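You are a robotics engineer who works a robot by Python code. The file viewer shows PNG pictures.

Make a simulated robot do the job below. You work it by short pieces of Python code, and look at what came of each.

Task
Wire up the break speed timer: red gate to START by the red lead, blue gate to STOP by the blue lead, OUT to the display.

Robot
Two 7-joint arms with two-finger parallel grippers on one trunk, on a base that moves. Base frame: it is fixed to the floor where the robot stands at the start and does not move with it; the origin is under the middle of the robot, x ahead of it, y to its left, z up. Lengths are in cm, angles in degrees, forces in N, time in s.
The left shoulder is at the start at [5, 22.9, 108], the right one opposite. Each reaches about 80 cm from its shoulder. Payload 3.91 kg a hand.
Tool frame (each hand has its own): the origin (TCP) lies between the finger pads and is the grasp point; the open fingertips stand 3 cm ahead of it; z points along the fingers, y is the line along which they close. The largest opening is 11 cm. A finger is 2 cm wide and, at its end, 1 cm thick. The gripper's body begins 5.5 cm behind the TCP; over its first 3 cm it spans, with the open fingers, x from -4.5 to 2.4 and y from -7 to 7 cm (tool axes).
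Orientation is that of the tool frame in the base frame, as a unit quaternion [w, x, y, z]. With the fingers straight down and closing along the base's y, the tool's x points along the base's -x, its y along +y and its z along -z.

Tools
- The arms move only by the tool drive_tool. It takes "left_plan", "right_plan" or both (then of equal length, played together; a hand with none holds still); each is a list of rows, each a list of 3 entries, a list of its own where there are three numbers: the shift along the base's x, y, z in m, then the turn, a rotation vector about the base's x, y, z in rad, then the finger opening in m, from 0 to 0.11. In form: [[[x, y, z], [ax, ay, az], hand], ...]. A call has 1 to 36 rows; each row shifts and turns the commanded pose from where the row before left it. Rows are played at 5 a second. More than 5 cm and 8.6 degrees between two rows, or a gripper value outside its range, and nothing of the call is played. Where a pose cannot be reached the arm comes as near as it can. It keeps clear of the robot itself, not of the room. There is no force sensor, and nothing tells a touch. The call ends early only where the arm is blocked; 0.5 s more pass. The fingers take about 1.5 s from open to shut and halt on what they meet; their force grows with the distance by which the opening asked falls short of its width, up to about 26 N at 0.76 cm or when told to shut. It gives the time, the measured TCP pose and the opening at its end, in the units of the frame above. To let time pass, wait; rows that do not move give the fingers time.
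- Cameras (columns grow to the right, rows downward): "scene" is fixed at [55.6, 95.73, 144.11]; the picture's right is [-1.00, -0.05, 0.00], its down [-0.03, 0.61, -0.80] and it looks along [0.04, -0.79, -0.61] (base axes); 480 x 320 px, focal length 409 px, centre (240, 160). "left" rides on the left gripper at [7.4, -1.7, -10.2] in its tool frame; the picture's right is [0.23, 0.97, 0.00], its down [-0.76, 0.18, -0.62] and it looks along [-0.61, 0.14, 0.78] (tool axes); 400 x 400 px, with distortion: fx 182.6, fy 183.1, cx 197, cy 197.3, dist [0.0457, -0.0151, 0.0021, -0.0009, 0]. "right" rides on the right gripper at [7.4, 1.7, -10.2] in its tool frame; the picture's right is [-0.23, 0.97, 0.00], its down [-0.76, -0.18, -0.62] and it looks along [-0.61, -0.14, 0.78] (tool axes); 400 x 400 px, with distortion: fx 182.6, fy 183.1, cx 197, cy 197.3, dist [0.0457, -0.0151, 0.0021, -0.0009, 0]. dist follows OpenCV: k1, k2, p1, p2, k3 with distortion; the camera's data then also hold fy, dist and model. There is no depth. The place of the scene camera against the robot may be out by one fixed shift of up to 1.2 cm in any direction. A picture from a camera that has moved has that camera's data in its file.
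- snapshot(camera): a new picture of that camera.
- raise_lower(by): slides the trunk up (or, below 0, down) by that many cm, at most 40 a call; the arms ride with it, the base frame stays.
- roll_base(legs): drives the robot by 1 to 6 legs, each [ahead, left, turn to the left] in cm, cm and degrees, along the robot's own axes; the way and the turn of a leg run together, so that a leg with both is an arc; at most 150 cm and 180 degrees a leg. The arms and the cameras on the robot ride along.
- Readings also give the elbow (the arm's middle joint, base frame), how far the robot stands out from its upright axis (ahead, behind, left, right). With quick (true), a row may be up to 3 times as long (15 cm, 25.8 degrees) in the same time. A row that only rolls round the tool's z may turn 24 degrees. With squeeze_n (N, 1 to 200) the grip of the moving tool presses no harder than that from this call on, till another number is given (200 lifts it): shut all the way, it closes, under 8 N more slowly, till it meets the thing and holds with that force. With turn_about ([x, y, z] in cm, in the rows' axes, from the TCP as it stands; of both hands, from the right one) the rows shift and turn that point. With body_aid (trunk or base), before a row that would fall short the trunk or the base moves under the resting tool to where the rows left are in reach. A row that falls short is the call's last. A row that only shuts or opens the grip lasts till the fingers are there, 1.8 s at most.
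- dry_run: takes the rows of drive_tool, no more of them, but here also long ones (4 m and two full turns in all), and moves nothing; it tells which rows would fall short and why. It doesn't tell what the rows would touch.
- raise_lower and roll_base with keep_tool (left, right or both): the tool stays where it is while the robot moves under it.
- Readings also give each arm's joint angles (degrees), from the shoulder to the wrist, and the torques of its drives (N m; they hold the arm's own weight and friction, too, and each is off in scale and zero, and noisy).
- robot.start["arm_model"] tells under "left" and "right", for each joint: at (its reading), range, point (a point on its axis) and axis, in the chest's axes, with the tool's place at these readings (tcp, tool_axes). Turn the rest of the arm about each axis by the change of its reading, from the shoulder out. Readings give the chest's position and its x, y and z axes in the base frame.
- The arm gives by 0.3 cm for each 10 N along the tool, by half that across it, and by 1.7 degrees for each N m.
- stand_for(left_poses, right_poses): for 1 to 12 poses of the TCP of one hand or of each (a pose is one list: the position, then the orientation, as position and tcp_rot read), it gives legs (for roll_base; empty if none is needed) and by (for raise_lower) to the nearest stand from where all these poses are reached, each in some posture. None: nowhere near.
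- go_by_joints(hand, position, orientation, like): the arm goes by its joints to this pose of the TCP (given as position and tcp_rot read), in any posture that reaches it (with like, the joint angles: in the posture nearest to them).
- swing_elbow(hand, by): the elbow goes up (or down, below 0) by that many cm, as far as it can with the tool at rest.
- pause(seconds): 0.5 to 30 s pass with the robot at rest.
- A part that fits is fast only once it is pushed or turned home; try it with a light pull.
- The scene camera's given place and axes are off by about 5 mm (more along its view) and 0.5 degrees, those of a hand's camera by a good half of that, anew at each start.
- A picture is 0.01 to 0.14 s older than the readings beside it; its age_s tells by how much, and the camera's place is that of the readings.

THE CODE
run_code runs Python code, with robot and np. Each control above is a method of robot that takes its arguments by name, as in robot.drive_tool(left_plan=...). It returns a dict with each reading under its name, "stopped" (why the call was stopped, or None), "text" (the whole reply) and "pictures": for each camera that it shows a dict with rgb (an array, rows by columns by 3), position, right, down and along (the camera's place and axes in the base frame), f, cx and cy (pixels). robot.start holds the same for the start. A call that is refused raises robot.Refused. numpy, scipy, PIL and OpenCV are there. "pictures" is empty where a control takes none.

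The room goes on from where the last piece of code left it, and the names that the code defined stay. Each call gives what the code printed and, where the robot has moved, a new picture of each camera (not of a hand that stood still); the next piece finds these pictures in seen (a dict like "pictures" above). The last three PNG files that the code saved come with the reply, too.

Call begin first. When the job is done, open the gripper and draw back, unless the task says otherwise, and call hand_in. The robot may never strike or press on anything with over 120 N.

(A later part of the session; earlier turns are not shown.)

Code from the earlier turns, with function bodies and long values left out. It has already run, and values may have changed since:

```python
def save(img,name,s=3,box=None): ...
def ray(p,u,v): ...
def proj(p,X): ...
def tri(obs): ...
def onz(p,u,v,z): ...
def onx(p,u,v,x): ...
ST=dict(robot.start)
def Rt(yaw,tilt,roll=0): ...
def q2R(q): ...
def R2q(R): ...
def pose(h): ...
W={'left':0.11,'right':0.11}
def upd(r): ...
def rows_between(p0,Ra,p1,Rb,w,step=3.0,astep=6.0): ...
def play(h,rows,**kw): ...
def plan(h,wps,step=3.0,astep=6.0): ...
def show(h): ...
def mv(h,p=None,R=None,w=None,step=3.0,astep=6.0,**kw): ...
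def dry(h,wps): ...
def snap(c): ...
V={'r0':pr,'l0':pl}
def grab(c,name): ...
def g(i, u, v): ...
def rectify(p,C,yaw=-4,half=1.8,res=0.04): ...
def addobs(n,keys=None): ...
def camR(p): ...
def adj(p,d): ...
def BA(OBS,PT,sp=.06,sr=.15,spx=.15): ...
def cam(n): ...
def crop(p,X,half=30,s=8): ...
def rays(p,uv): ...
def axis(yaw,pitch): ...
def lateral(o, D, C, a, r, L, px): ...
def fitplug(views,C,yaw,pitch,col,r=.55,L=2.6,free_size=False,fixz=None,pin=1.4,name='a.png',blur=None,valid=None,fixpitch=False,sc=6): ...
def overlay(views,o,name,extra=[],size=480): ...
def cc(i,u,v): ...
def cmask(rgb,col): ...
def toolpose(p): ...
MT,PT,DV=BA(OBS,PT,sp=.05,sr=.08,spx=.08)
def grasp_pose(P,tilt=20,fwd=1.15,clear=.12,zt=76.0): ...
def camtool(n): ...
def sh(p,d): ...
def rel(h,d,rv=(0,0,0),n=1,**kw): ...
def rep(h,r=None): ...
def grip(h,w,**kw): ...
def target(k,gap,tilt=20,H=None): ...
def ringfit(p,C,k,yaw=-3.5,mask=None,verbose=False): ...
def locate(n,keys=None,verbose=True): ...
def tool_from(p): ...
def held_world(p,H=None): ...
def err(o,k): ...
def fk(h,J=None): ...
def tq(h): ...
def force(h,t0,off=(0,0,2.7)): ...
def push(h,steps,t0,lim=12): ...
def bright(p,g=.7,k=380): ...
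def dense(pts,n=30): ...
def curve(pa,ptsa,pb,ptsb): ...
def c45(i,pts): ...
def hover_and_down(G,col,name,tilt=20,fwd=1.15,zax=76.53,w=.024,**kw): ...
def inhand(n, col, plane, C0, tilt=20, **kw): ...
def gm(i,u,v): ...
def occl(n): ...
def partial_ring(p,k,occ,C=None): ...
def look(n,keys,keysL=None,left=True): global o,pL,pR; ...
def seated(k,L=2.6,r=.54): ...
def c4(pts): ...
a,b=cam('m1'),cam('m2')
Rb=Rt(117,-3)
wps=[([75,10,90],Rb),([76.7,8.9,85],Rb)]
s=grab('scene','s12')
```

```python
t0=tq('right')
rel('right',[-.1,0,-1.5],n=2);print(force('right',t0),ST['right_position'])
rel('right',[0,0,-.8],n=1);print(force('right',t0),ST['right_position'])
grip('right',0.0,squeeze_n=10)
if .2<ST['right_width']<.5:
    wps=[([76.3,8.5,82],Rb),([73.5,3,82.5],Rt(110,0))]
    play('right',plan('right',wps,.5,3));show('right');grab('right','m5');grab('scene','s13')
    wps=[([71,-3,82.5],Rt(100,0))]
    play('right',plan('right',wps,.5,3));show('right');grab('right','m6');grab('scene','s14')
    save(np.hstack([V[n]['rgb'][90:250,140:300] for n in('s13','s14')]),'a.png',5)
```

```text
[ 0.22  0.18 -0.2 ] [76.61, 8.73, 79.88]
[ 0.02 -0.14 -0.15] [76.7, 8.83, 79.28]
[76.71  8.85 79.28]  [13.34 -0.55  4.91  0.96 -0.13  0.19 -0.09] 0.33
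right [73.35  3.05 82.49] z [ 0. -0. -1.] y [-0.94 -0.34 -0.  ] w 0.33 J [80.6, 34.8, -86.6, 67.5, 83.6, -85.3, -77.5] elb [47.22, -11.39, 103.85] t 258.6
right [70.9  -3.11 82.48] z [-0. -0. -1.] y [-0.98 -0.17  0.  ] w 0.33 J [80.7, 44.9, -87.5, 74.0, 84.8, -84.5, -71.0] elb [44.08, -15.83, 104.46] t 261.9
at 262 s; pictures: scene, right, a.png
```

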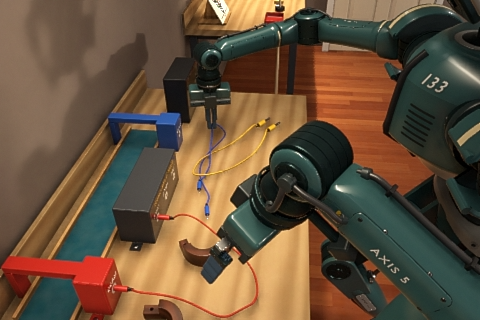

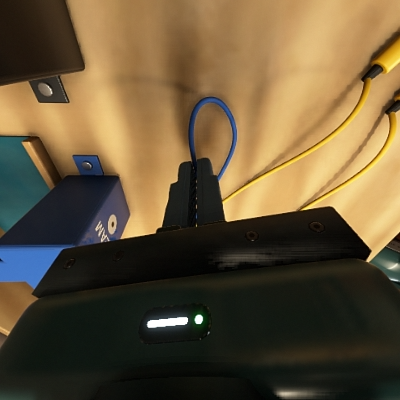

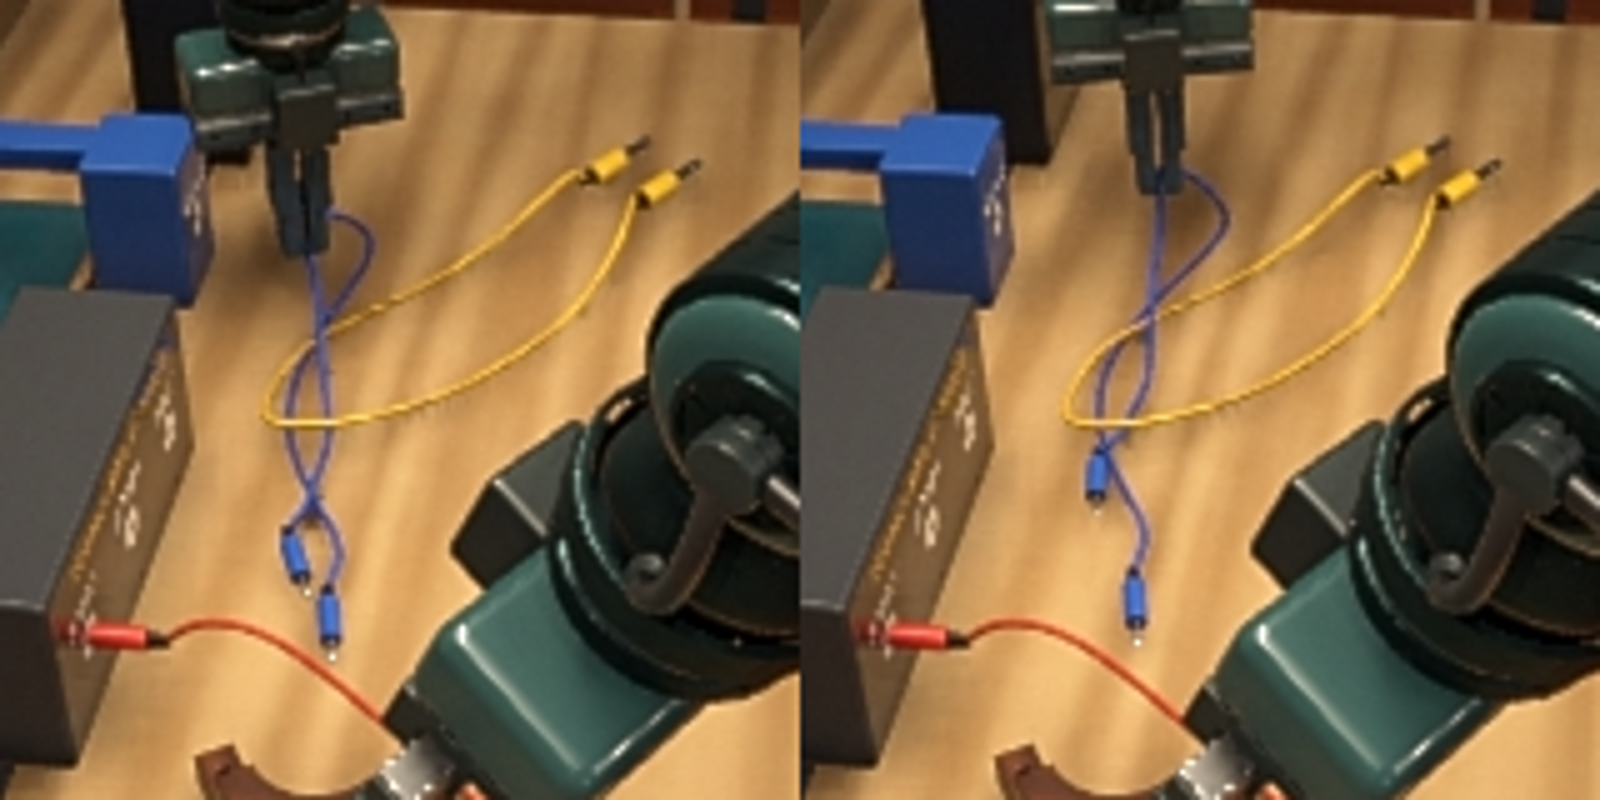

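```python
wps=[([69,-8,82.5],Rt(55,0)),([68,-12,82.5],Rt(20,0))]
dry('right',wps)
play('right',plan('right',wps,.5,3));show('right');grab('right','m7');grab('scene','s15')
save(V['s15']['rgb'][90:250,140:300],'a.png',6)
```

```text
every row is in reach
right [ 68.05 -11.96  82.37] z [ 0.01  0.   -1.  ] y [-0.34  0.94  0.  ] w 0.33 J [79.0, 56.6, -85.9, 76.3, 85.4, -83.4, -0.5] elb [39.0, -20.02, 104.85] t 267.7
at 268 s; pictures: scene, right, a.png
```

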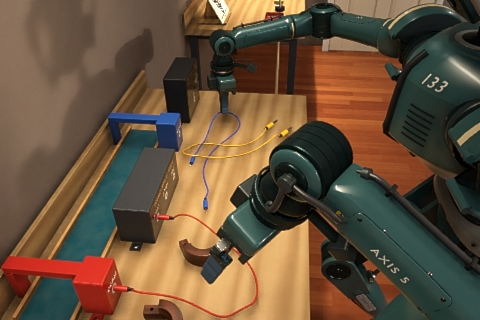

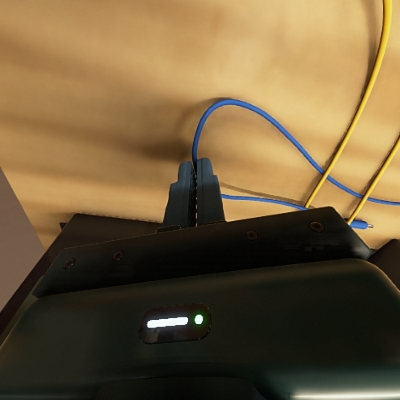

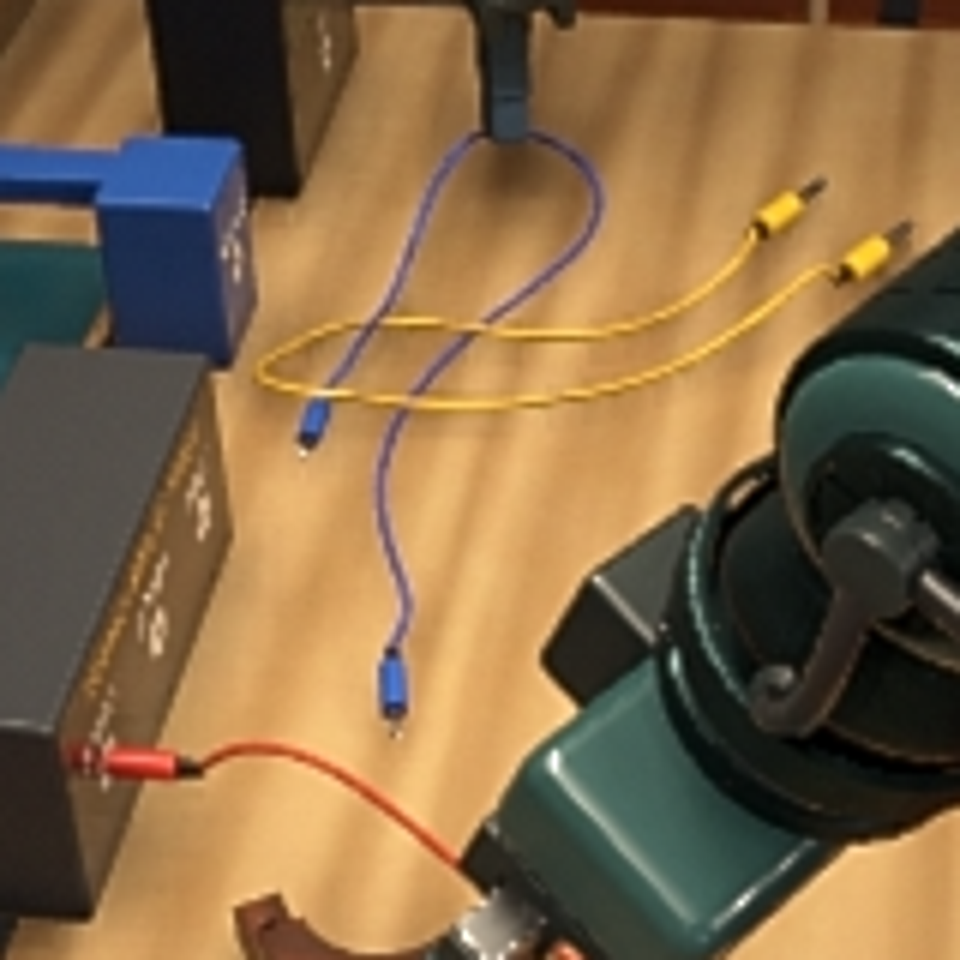

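```python
wps=[([70,-7,91],Rt(40,0)),([71.5,-3,97],Rt(50,-5))]
r=dry('right',wps)
play('right',plan('right',wps,.6,3));upd(robot.pause(seconds=1));show('right');grab('right','m8');grab('scene','s16')
save(V['s16']['rgb'][70:230,140:300],'a.png',6)
```

```text
every row is in reach
right [71.47 -2.98 97.12] z [-0.05 -0.07 -1.  ] y [-0.77  0.64 -0.  ] w 0.36 J [96.3, 40.7, -85.1, 68.8, 89.1, -104.4, -22.2] elb [45.81, -13.97, 110.86] t 275.5
at 275 s; pictures: scene, right, a.png
```

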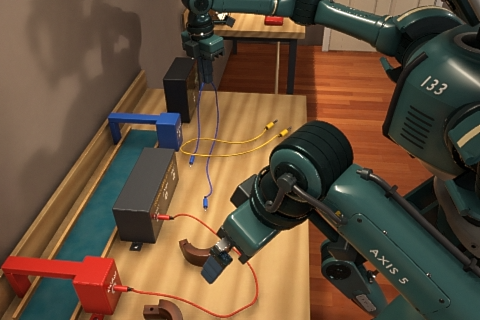

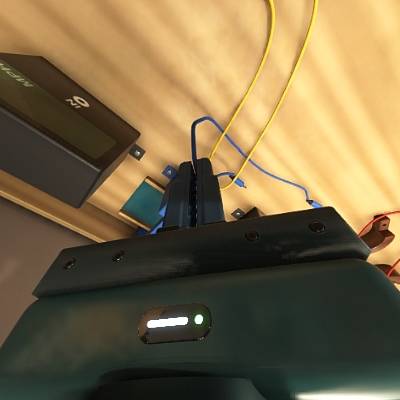

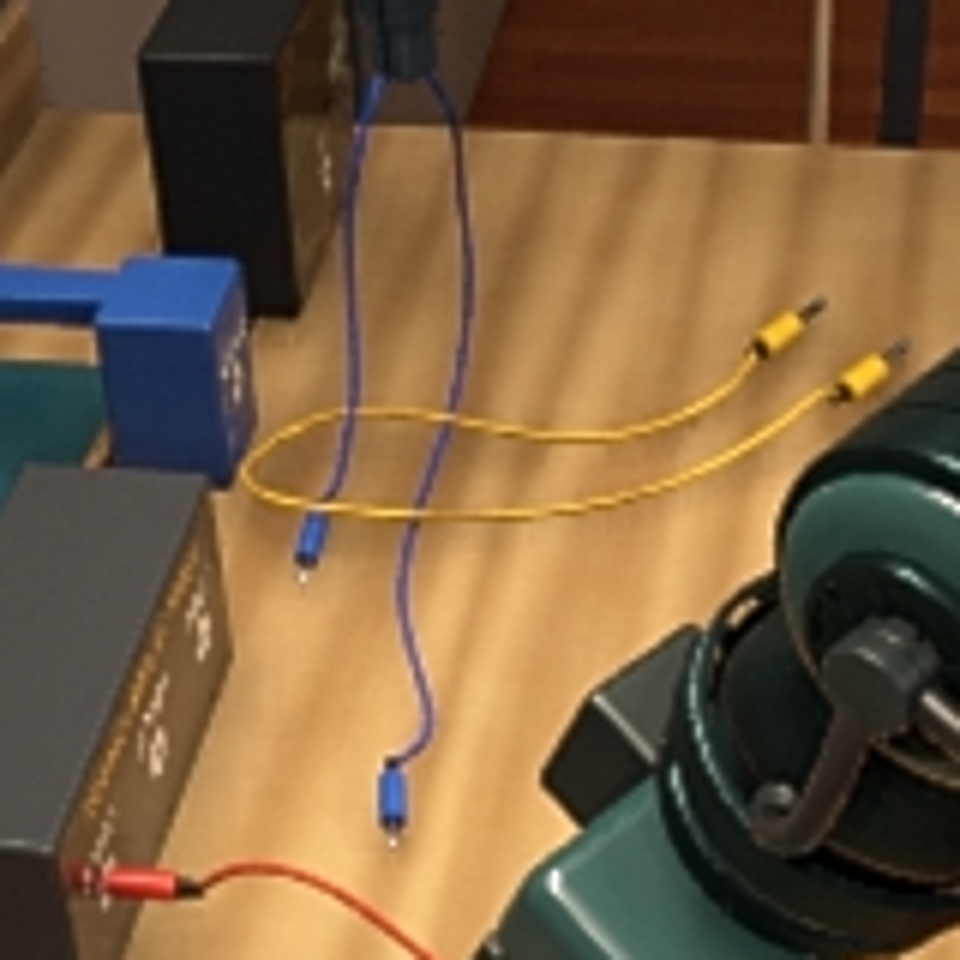

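```python
lw=[([60,40,100],Rt(-45,30)),([66,20,92],Rt(-50,30))]
r=dry('left',lw)
if 'every' in r['text']:
    play('left',plan('left',lw));show('left');grab('left','m8l');save(V['m8l']['rgb'][::-1,::-1],'a.png',5,(80,170,320,400))
save(V['m8']['rgb'],'b.png',8,(170,100,330,230))
```

```text
every row is in reach
left [65.92 20.17 91.88] z [ 0.32 -0.38 -0.87] y [ 0.77  0.64 -0.  ] w 11.01 J [76.0, 12.0, -72.4, 91.8, 63.4, -77.6, 25.8] elb [50.7, 55.08, 101.47] t 279.1
at 279 s; pictures: scene, left, a.png, b.png
```

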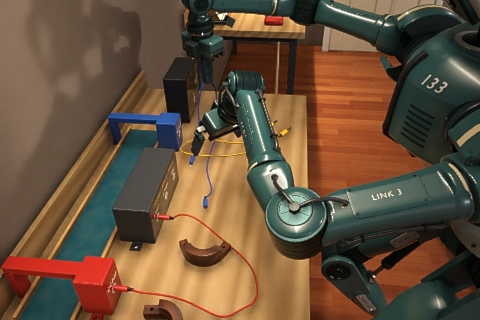

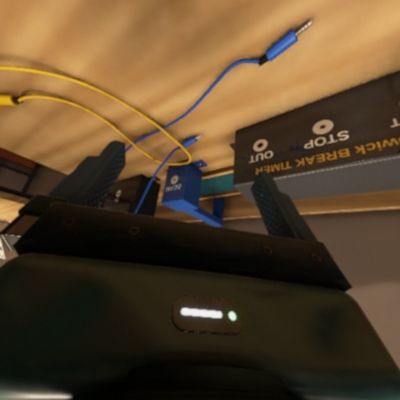

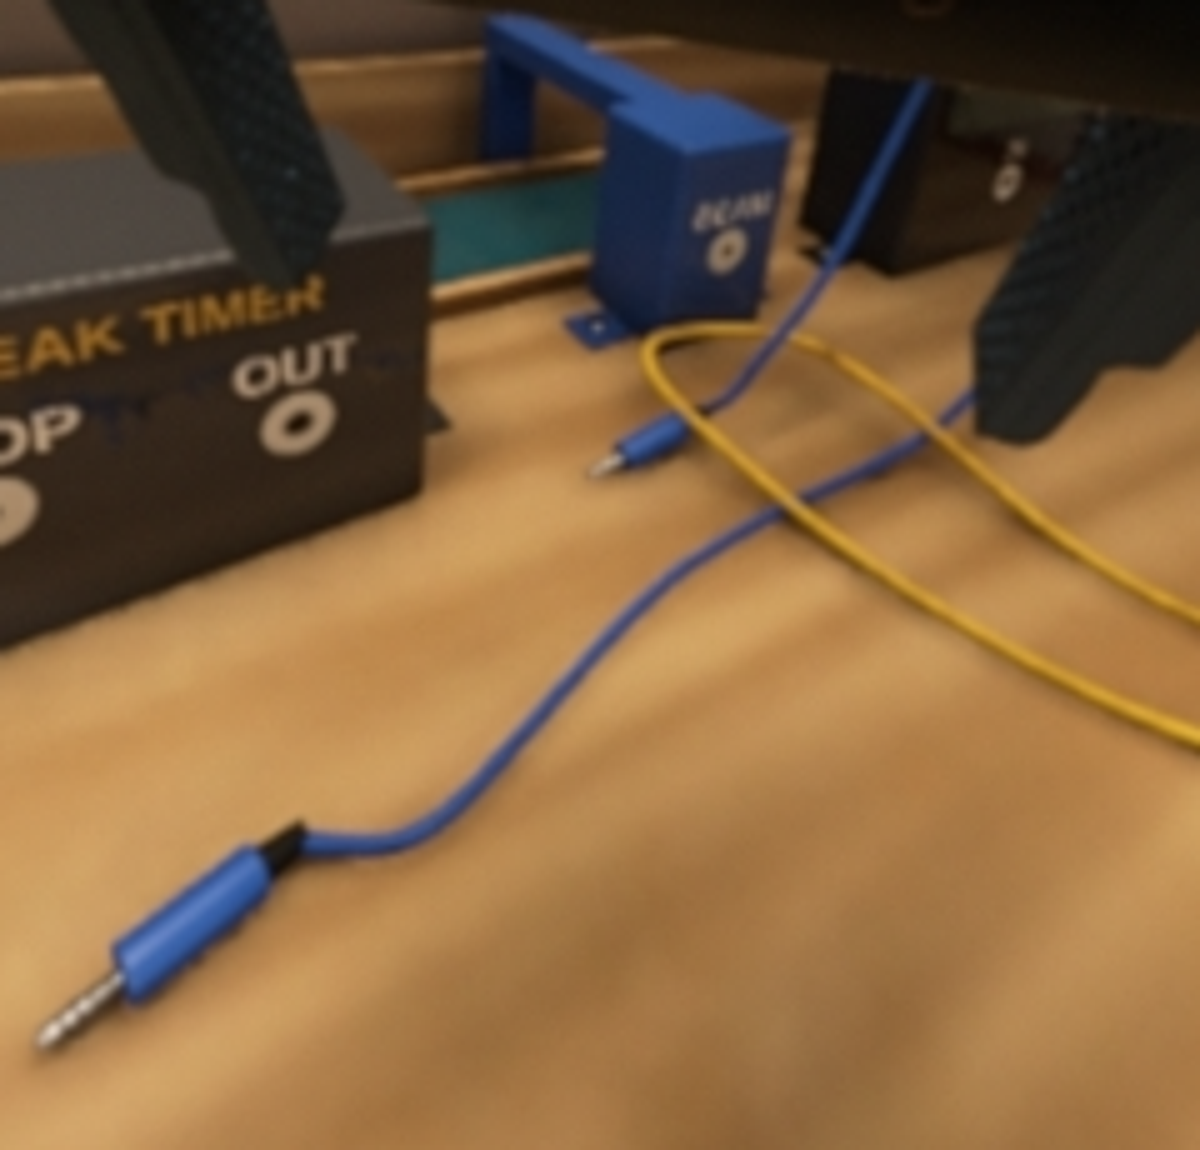

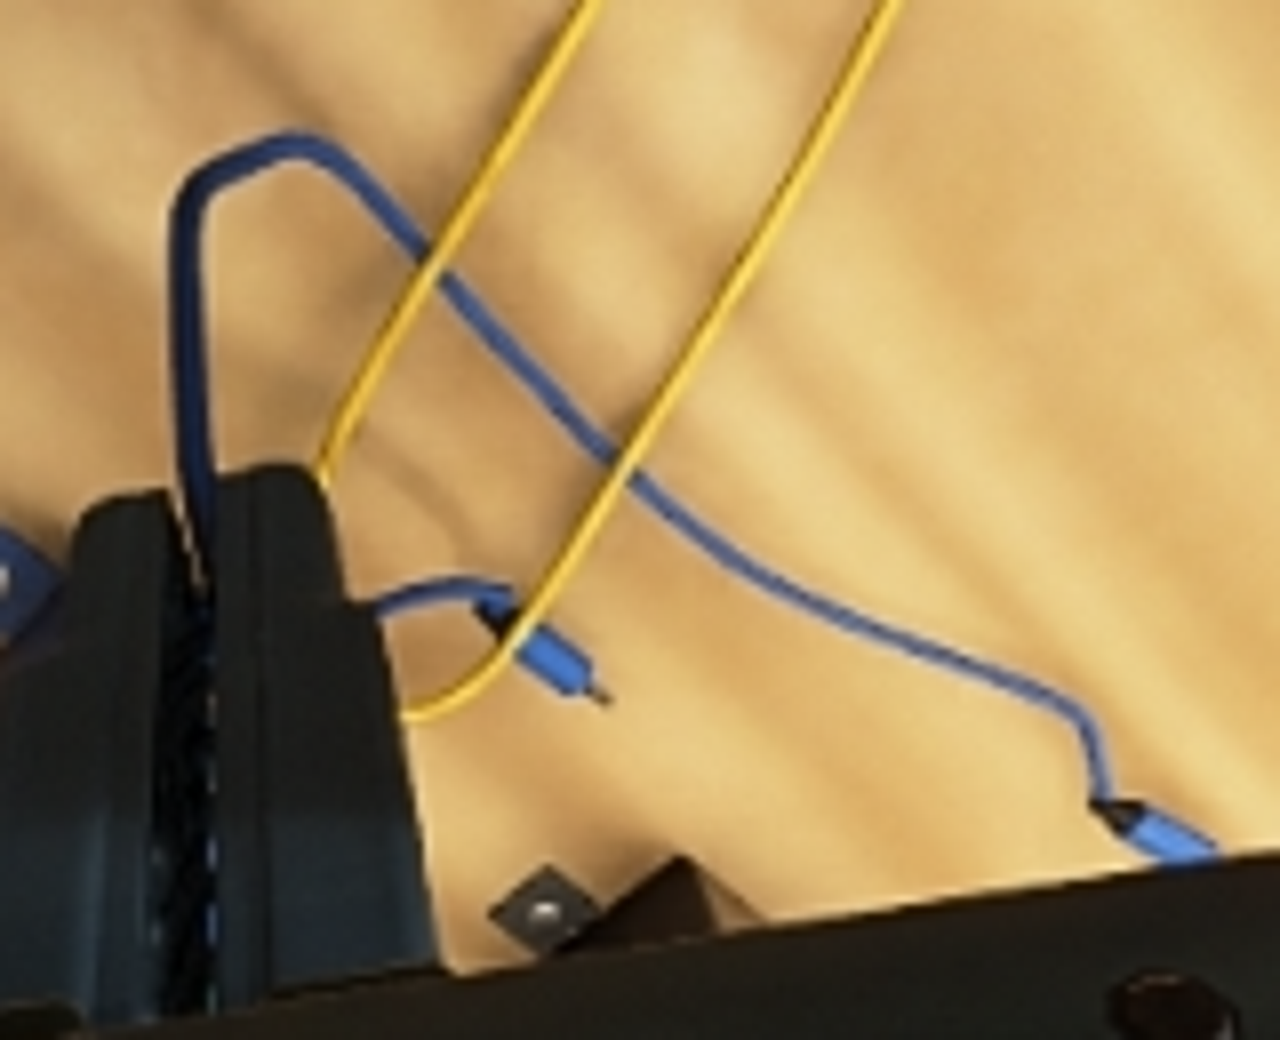

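```python
wps=[([72.5,-1,102],Rt(50,-5))]
r=dry('right',wps+[([72.5,0,108],Rt(50,0))])
play('right',plan('right',wps,.5,3));upd(robot.pause(seconds=.5));show('right');grab('left','m9l')
wps=[([72.5,0,106],Rt(50,0))]
play('right',plan('right',wps,.5,3));upd(robot.pause(seconds=1));show('right');grab('left','m10l')
save(np.hstack([V[n]['rgb'][::-1,::-1][180:380,110:300] for n in('m9l','m10l')]),'a.png',4)
```

```text
every row is in reach
right [ 72.5   -0.88 101.99] z [-0.06 -0.07 -1.  ] y [-0.77  0.64  0.  ] w 0.36 J [102.9, 34.8, -88.4, 61.5, 93.2, -107.7, -23.3] elb [46.58, -11.27, 114.02] t 282.3
right [ 72.62  -0.21 106.05] z [-0. -0. -1.] y [-0.76  0.65 -0.  ] w 0.36 J [105.7, 34.8, -85.0, 60.9, 94.5, -108.5, -22.5] elb [46.6, -11.32, 115.34] t 285.8
at 286 s; pictures: scene, right, a.png
```

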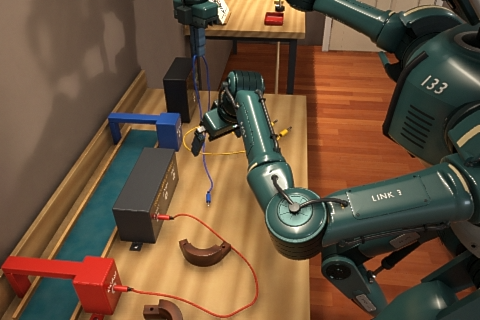

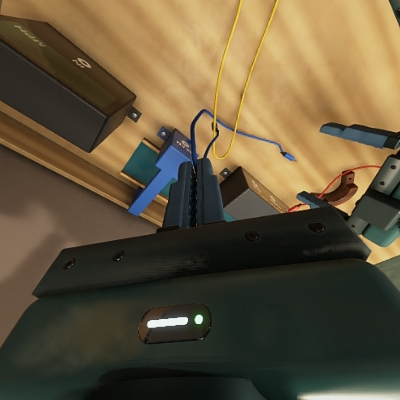

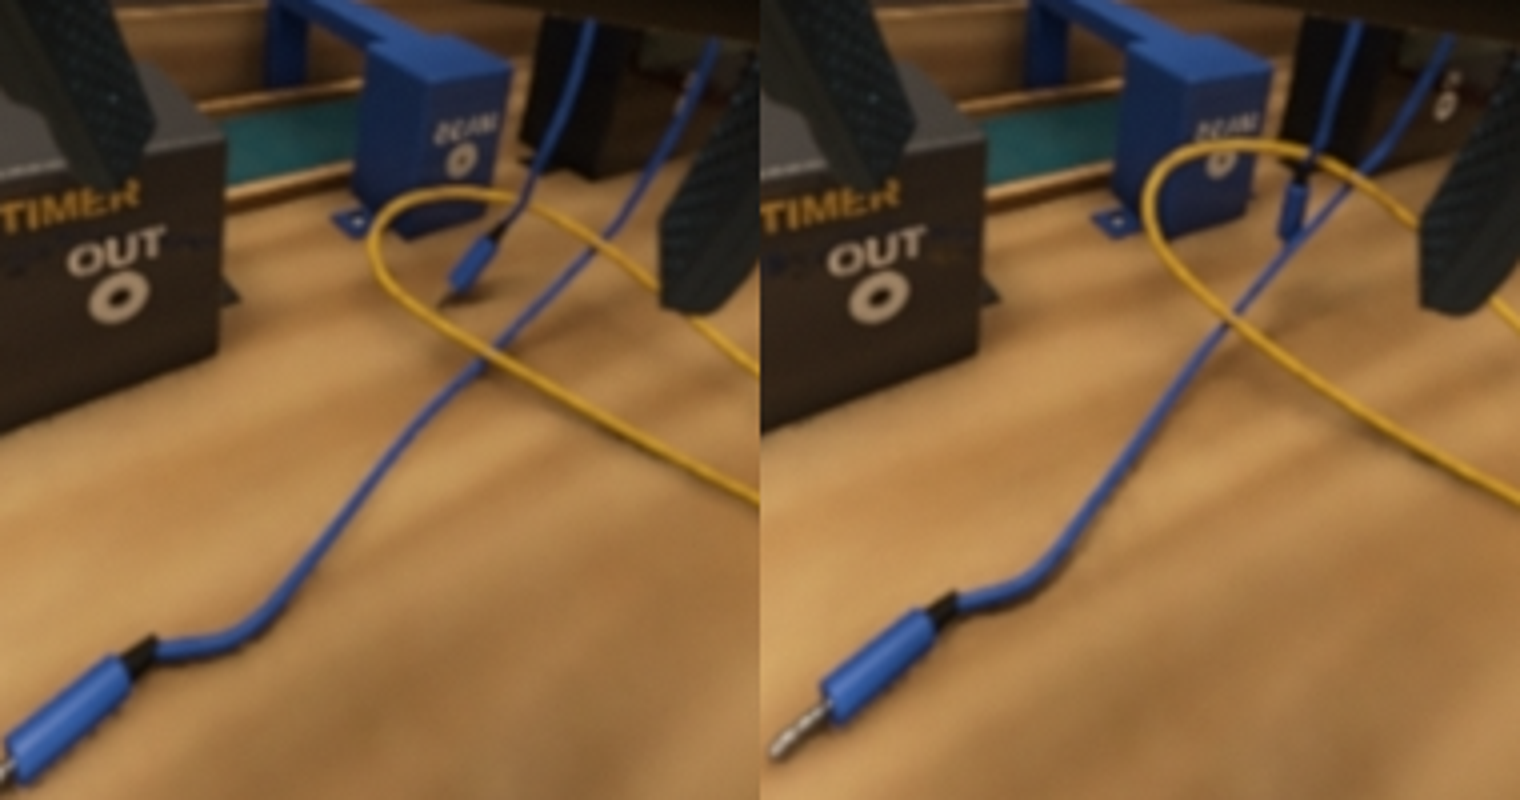

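```python
wps=[([70,4,112],Rt(50,8))]
r=dry('right',wps)
if 'every' in r['text']:
    play('right',plan('right',wps,.5,3));upd(robot.pause(seconds=1));show('right');grab('left','m11l');grab('scene','s17')
    save(V['m11l']['rgb'][::-1,::-1][170:400,80:320],'a.png',4)
```

```text
every row is in reach
right [ 69.96   4.12 111.9 ] z [ 0.09  0.11 -0.99] y [-0.76  0.65 -0.  ] w 0.36 J [111.4, 36.8, -82.4, 69.4, 101.8, -106.7, -13.2] elb [45.23, -12.06, 117.43] t 290.8
at 291 s; pictures: scene, right, a.png
```

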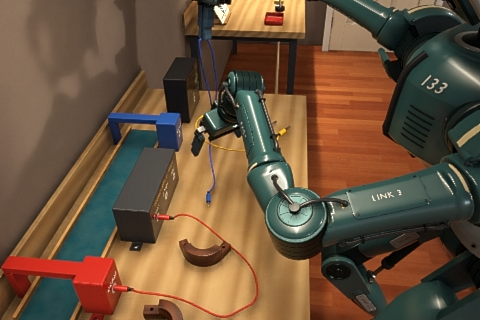

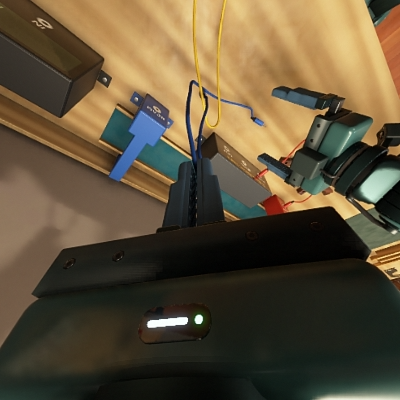

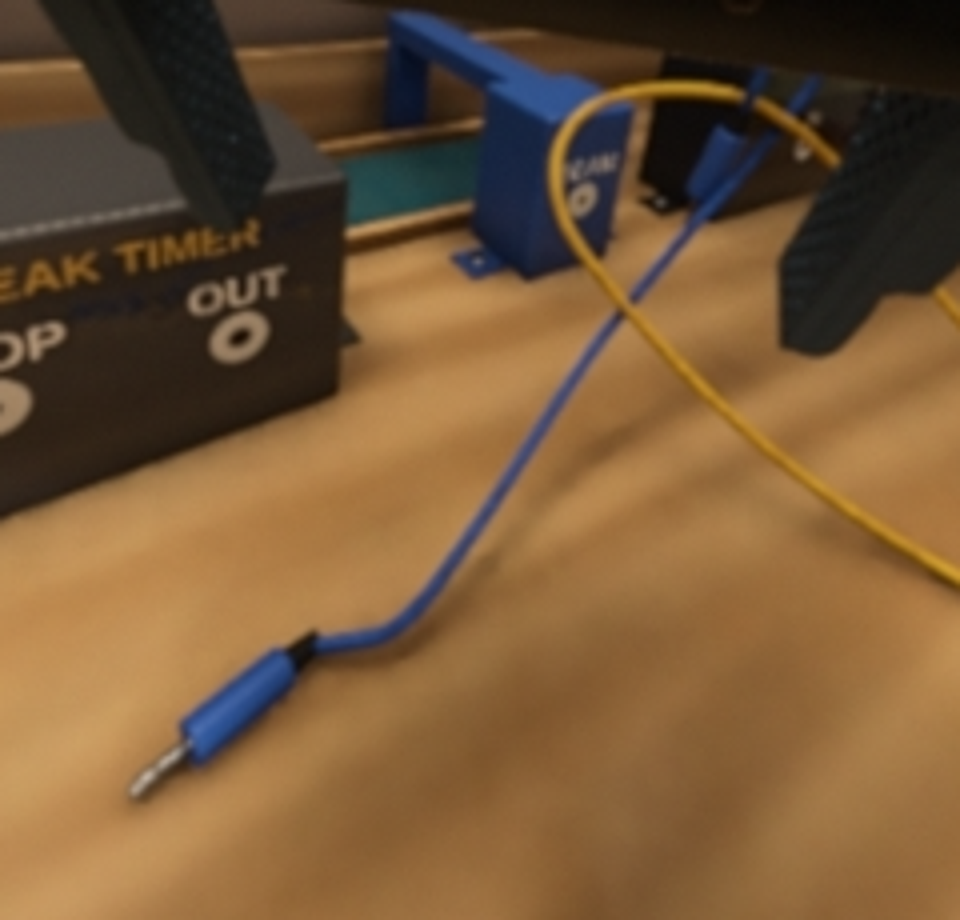

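```python
lw=[([59,30,94],Rt(-50,38))]
r=dry('left',lw);play('left',plan('left',lw));show('left')
wps=[([70,13,112],Rt(50,8))]
r=dry('right',wps)
if 'every' in r['text']:
    play('right',plan('right',wps,.6,3));upd(robot.pause(seconds=1));show('right');grab('left','m12l');grab('scene','s18')
    save(V['m12l']['rgb'][::-1,::-1][170:400,80:320],'a.png',4)
```

```text
every row is in reach
left [59.13 29.96 94.18] z [ 0.4  -0.47 -0.79] y [ 0.76  0.65 -0.  ] w 11.01 J [70.8, 35.7, -67.2, 122.9, 62.3, -75.5, 32.8] elb [46.16, 67.11, 100.52] t 292.3
every row is in reach
right [ 69.88  12.87 112.1 ] z [ 0.09  0.11 -0.99] y [-0.77  0.64  0.01] w 0.36 J [111.7, 26.2, -82.6, 67.3, 103.5, -104.8, -5.0] elb [47.57, -6.85, 118.67] t 297.1
at 298 s; pictures: scene, right, left, a.png
```

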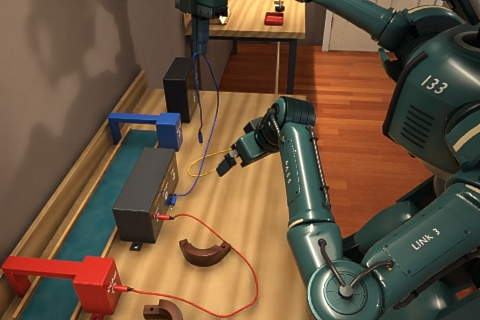

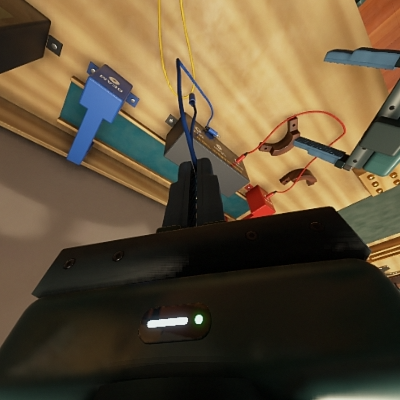

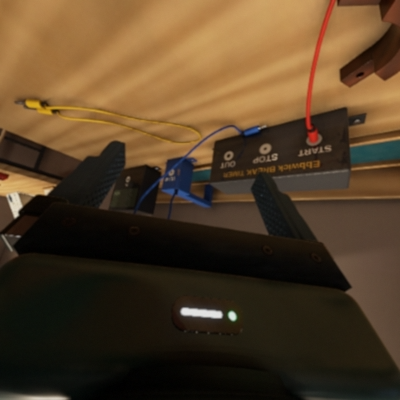

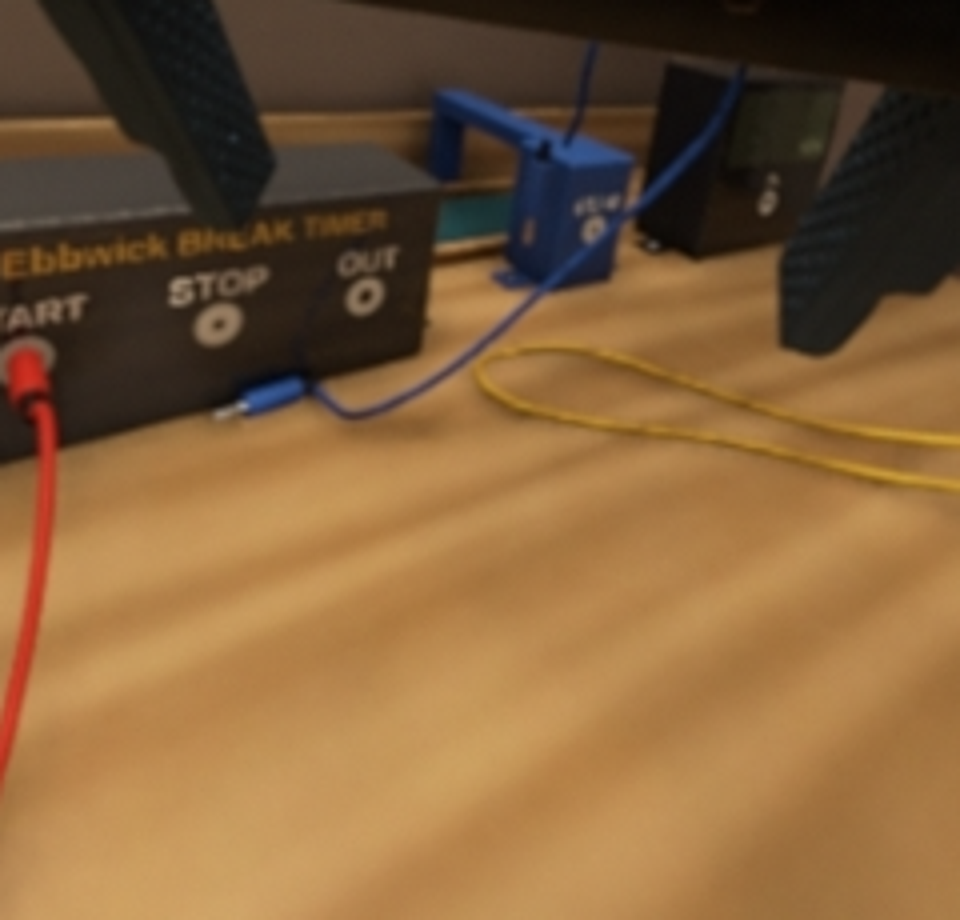

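```python
lw=[([52,46,100],Rt(-65,35))]
r=dry('left',lw);play('left',plan('left',lw));show('left')
wps=[([64,13,112],Rt(100,0)),([59,13,111],Rt(150,0))]
r=dry('right',wps+[([59,11,105],Rt(160,0)),([61,0,97],Rt(160,0)),([62,-7,82],Rt(160,0))])
if 'every' in r['text']:
    play('right',plan('right',wps,.6,3));upd(robot.pause(seconds=1.5));show('right');grab('left','m13l');grab('scene','s19')
    save(V['m13l']['rgb'][::-1,::-1][170:400,80:320],'a.png',4)
```

```text
every row is in reach
left [51.84 45.93 99.96] z [ 0.24 -0.52 -0.82] y [ 0.91  0.42 -0.  ] w 11.01 J [68.7, 71.9, -49.2, 133.3, 102.2, -74.2, -4.2] elb [32.09, 79.42, 105.38] t 303.9
every row is in reach
right [ 59.1   13.05 110.91] z [ 0.01 -0.   -1.  ] y [-0.5  -0.87  0.  ] w 0.36 J [118.2, 35.0, -87.7, 93.7, 114.6, -106.2, -87.5] elb [44.47, -11.37, 120.51] t 313.5
at 314 s; pictures: scene, right, left, a.png
```

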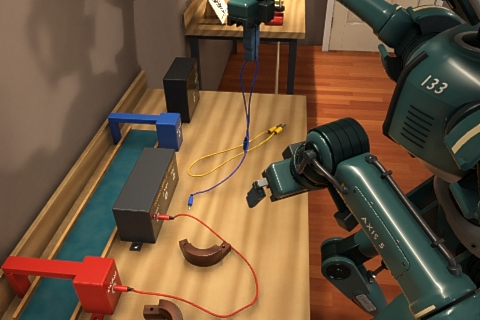

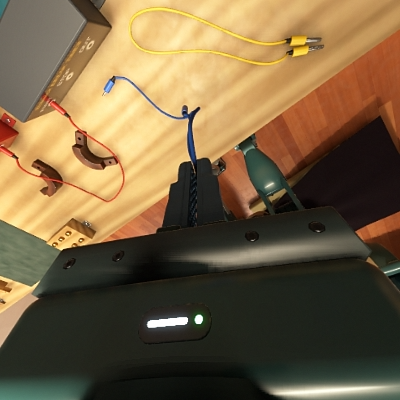

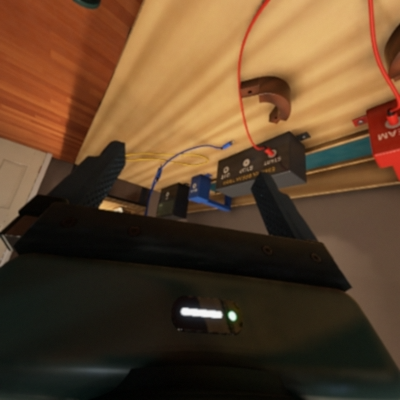

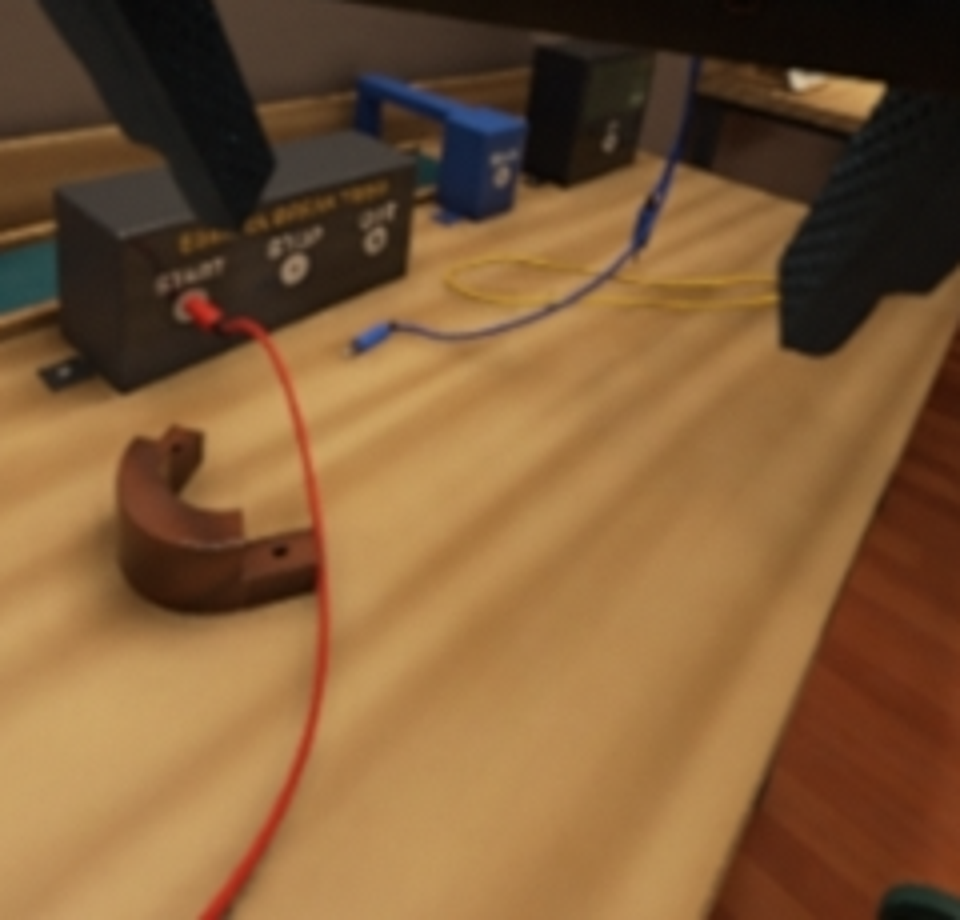

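```python
lw=[([54,58,100],Rt(-70,38))]
r=dry('left',lw);play('left',plan('left',lw));show('left')
wps=[([61,20,112],Rt(160,0))]
r=dry('right',wps);play('right',plan('right',wps,.6,3))
r=upd(robot.raise_lower(by=8));show('right')
p,_=pose('right')
wps=[([60,27,p[2]],Rt(165,0))]
r=dry('right',wps);play('right',plan('right',wps,.5,3));upd(robot.pause(seconds=2.5));show('right')
grab('left','m14l');grab('scene','s20');grab('right','m14')
save(V['m14l']['rgb'][::-1,::-1][170:400,80:320],'a.png',4)
```

```text
every row is in reach
left [53.96 58.02 99.83] z [ 0.21 -0.58 -0.79] y [0.94 0.34 0.  ] w 11.01 J [60.4, 89.0, -46.7, 117.4, 121.1, -73.4, -42.4] elb [23.74, 81.58, 108.3] t 315.1
every row is in reach
right [ 61.13  19.95 119.85] z [ 0.  0. -1.] y [-0.34 -0.94 -0.  ] w 0.36 J [120.6, 22.0, -91.1, 82.1, 117.2, -103.7, -96.9] elb [46.22, -4.68, 130.6] t 319.9
every row is in reach
right [ 59.77  26.98 119.83] z [-0. -0. -1.] y [-0.26 -0.97  0.  ] w 0.36 J [119.9, 11.3, -89.2, 76.8, 117.5, -102.8, -96.3] elb [47.6, 0.7, 131.28] t 326.8
at 329 s; pictures: scene, right, left, a.png
```

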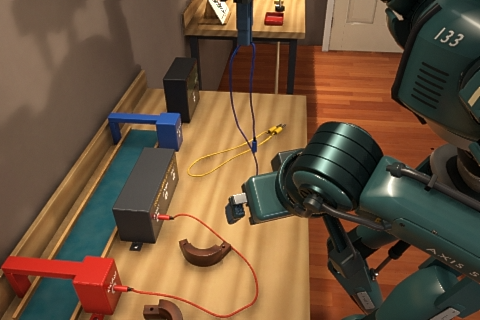

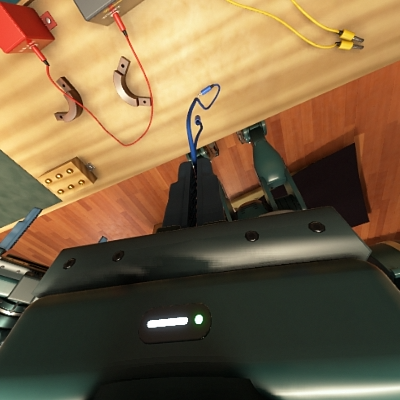

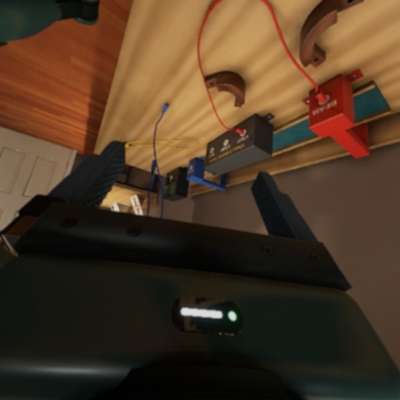

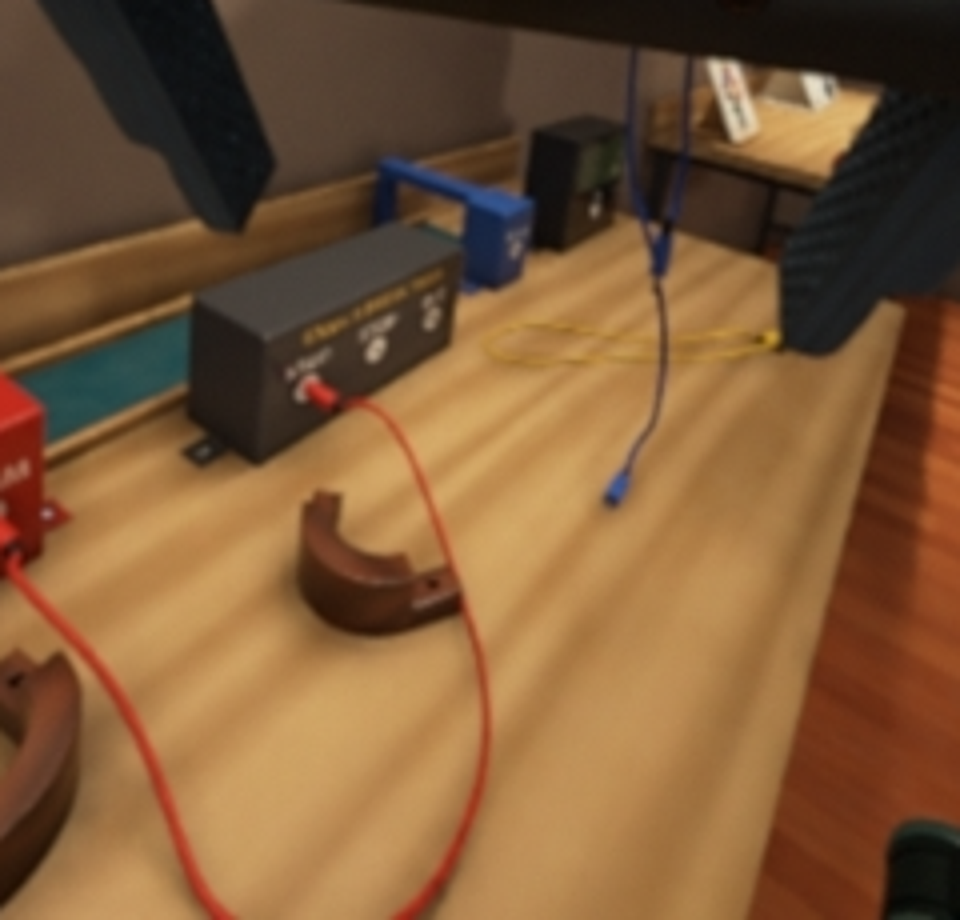

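```python
print(tri([(cam('m14l'),399-(80+615/4),399-(170+490/4)),(cam('m14'),207,88)]),tri([(cam('m14l'),399-(80+660/4),399-(170+255/4)),(cam('m14'),197,121)]))
r=upd(robot.raise_lower(by=6));p,_=pose('right')
wps=[([57,37,p[2]],Rt(165,0))]
r=dry('right',wps)
if 'every' in r['text']: play('right',plan('right',wps,.4,3))
upd(robot.pause(seconds=3));show('right')
grab('left','m15l');grab('scene','s21');grab('right','m15')
save(V['m15l']['rgb'][::-1,::-1][170:400,80:320],'a.png',4)
```

```text
(array([58.56, 24.46, 75.99]), [0.02, 0.02]) (array([57.75, 28.  , 95.22]), [0.16, 0.16])
every row is in reach
right [ 57.12  36.94 125.88] z [-0. -0. -1.] y [-0.26 -0.97  0.  ] w 0.36 J [120.7, -5.2, -87.7, 65.2, 118.4, -101.8, -91.2] elb [47.2, 9.63, 137.9] t 341.4
at 341 s; pictures: scene, right, left, a.png
```

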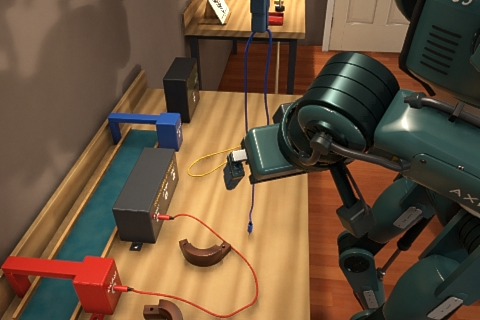

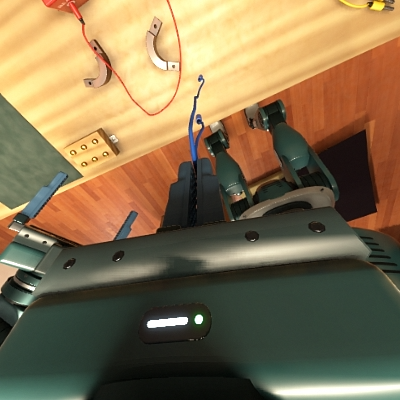

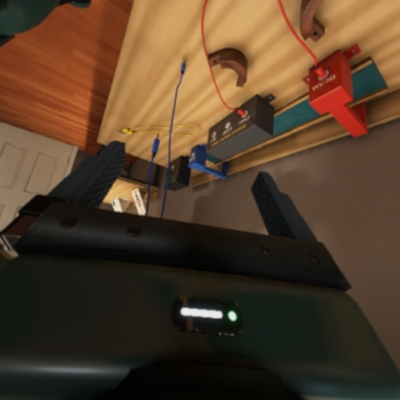

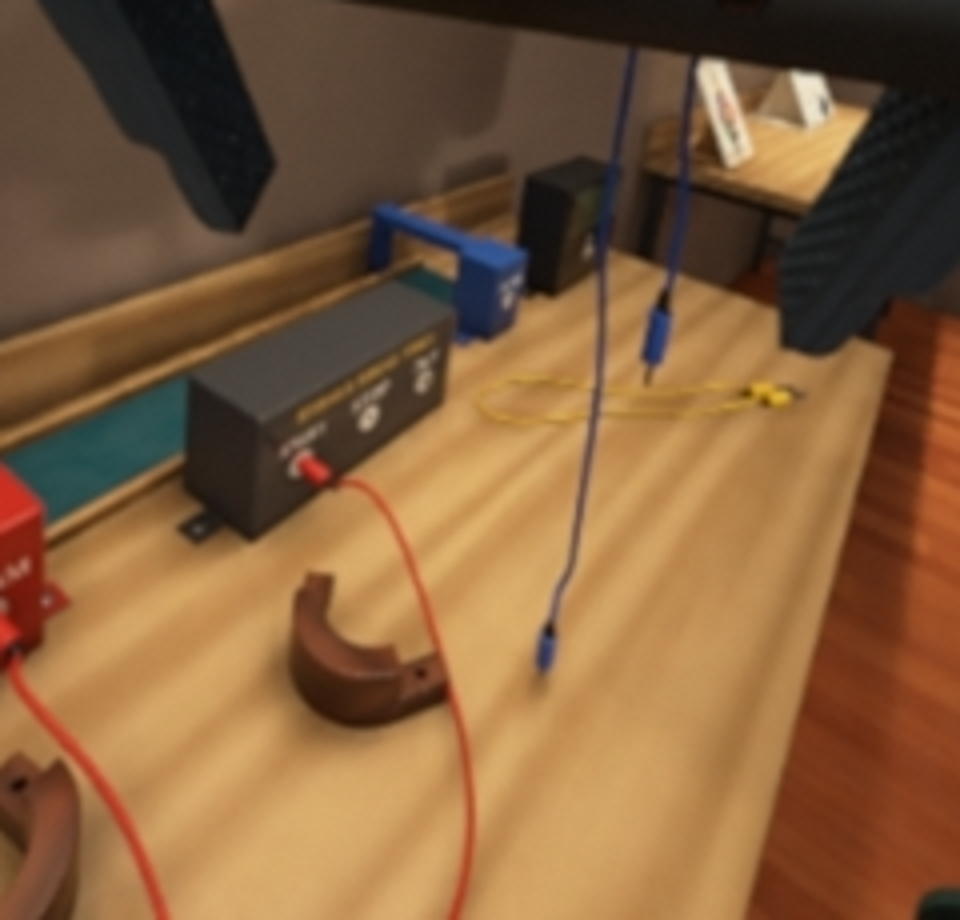

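```python
def go(h,wps,step=.6,astep=3):
    r=dry(h,wps)
    if 'every' not in r['text']: raise RuntimeError('not in reach')
    play(h,plan(h,wps,step,astep));show(h)
go('right',[([58,32,125.5],Rt(130,0))])
upd(robot.raise_lower(by=-5))
go('right',[([59,27,120],Rt(85,0))])
upd(robot.raise_lower(by=-5))
go('right',[([61,23,114.5],Rt(40,0))])
upd(robot.raise_lower(by=-4))
go('right',[([64,20,105],Rt(15,0))])
upd(robot.pause(seconds=2))
grab('left','m16l');grab('scene','s22');grab('right','m16')
save(V['m16l']['rgb'][::-1,::-1][170:400,80:320],'a.png',4)
```

```text
every row is in reach
right [ 58.05  32.01 125.54] z [-0.  0. -1.] y [-0.76 -0.65 -0.  ] w 0.36 J [123.5, 4.0, -93.1, 73.7, 122.6, -98.3, -59.0] elb [46.79, 4.84, 139.08] t 344.1
every row is in reach
right [ 58.91  26.9  120.03] z [ 0.   -0.01 -1.  ] y [-1.    0.09 -0.  ] w 0.36 J [128.4, 11.6, -101.6, 80.4, 127.1, -94.0, -19.0] elb [45.62, 0.34, 135.73] t 349.9
every row is in reach
right [ 61.    23.   114.43] z [ 0.  0. -1.] y [-0.64  0.77  0.  ] w 0.36 J [132.2, 15.5, -110.6, 81.2, 130.9, -90.3, 18.3] elb [43.84, -1.86, 131.69] t 355.7
every row is in reach
right [ 64.08  19.98 104.94] z [-0.  0. -1.] y [-0.26  0.97  0.  ] w 0.36 J [129.7, 17.5, -119.1, 82.8, 129.6, -82.6, 37.4] elb [44.61, -2.7, 126.49] t 360.7
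at 363 s; pictures: scene, right, left, a.png
```

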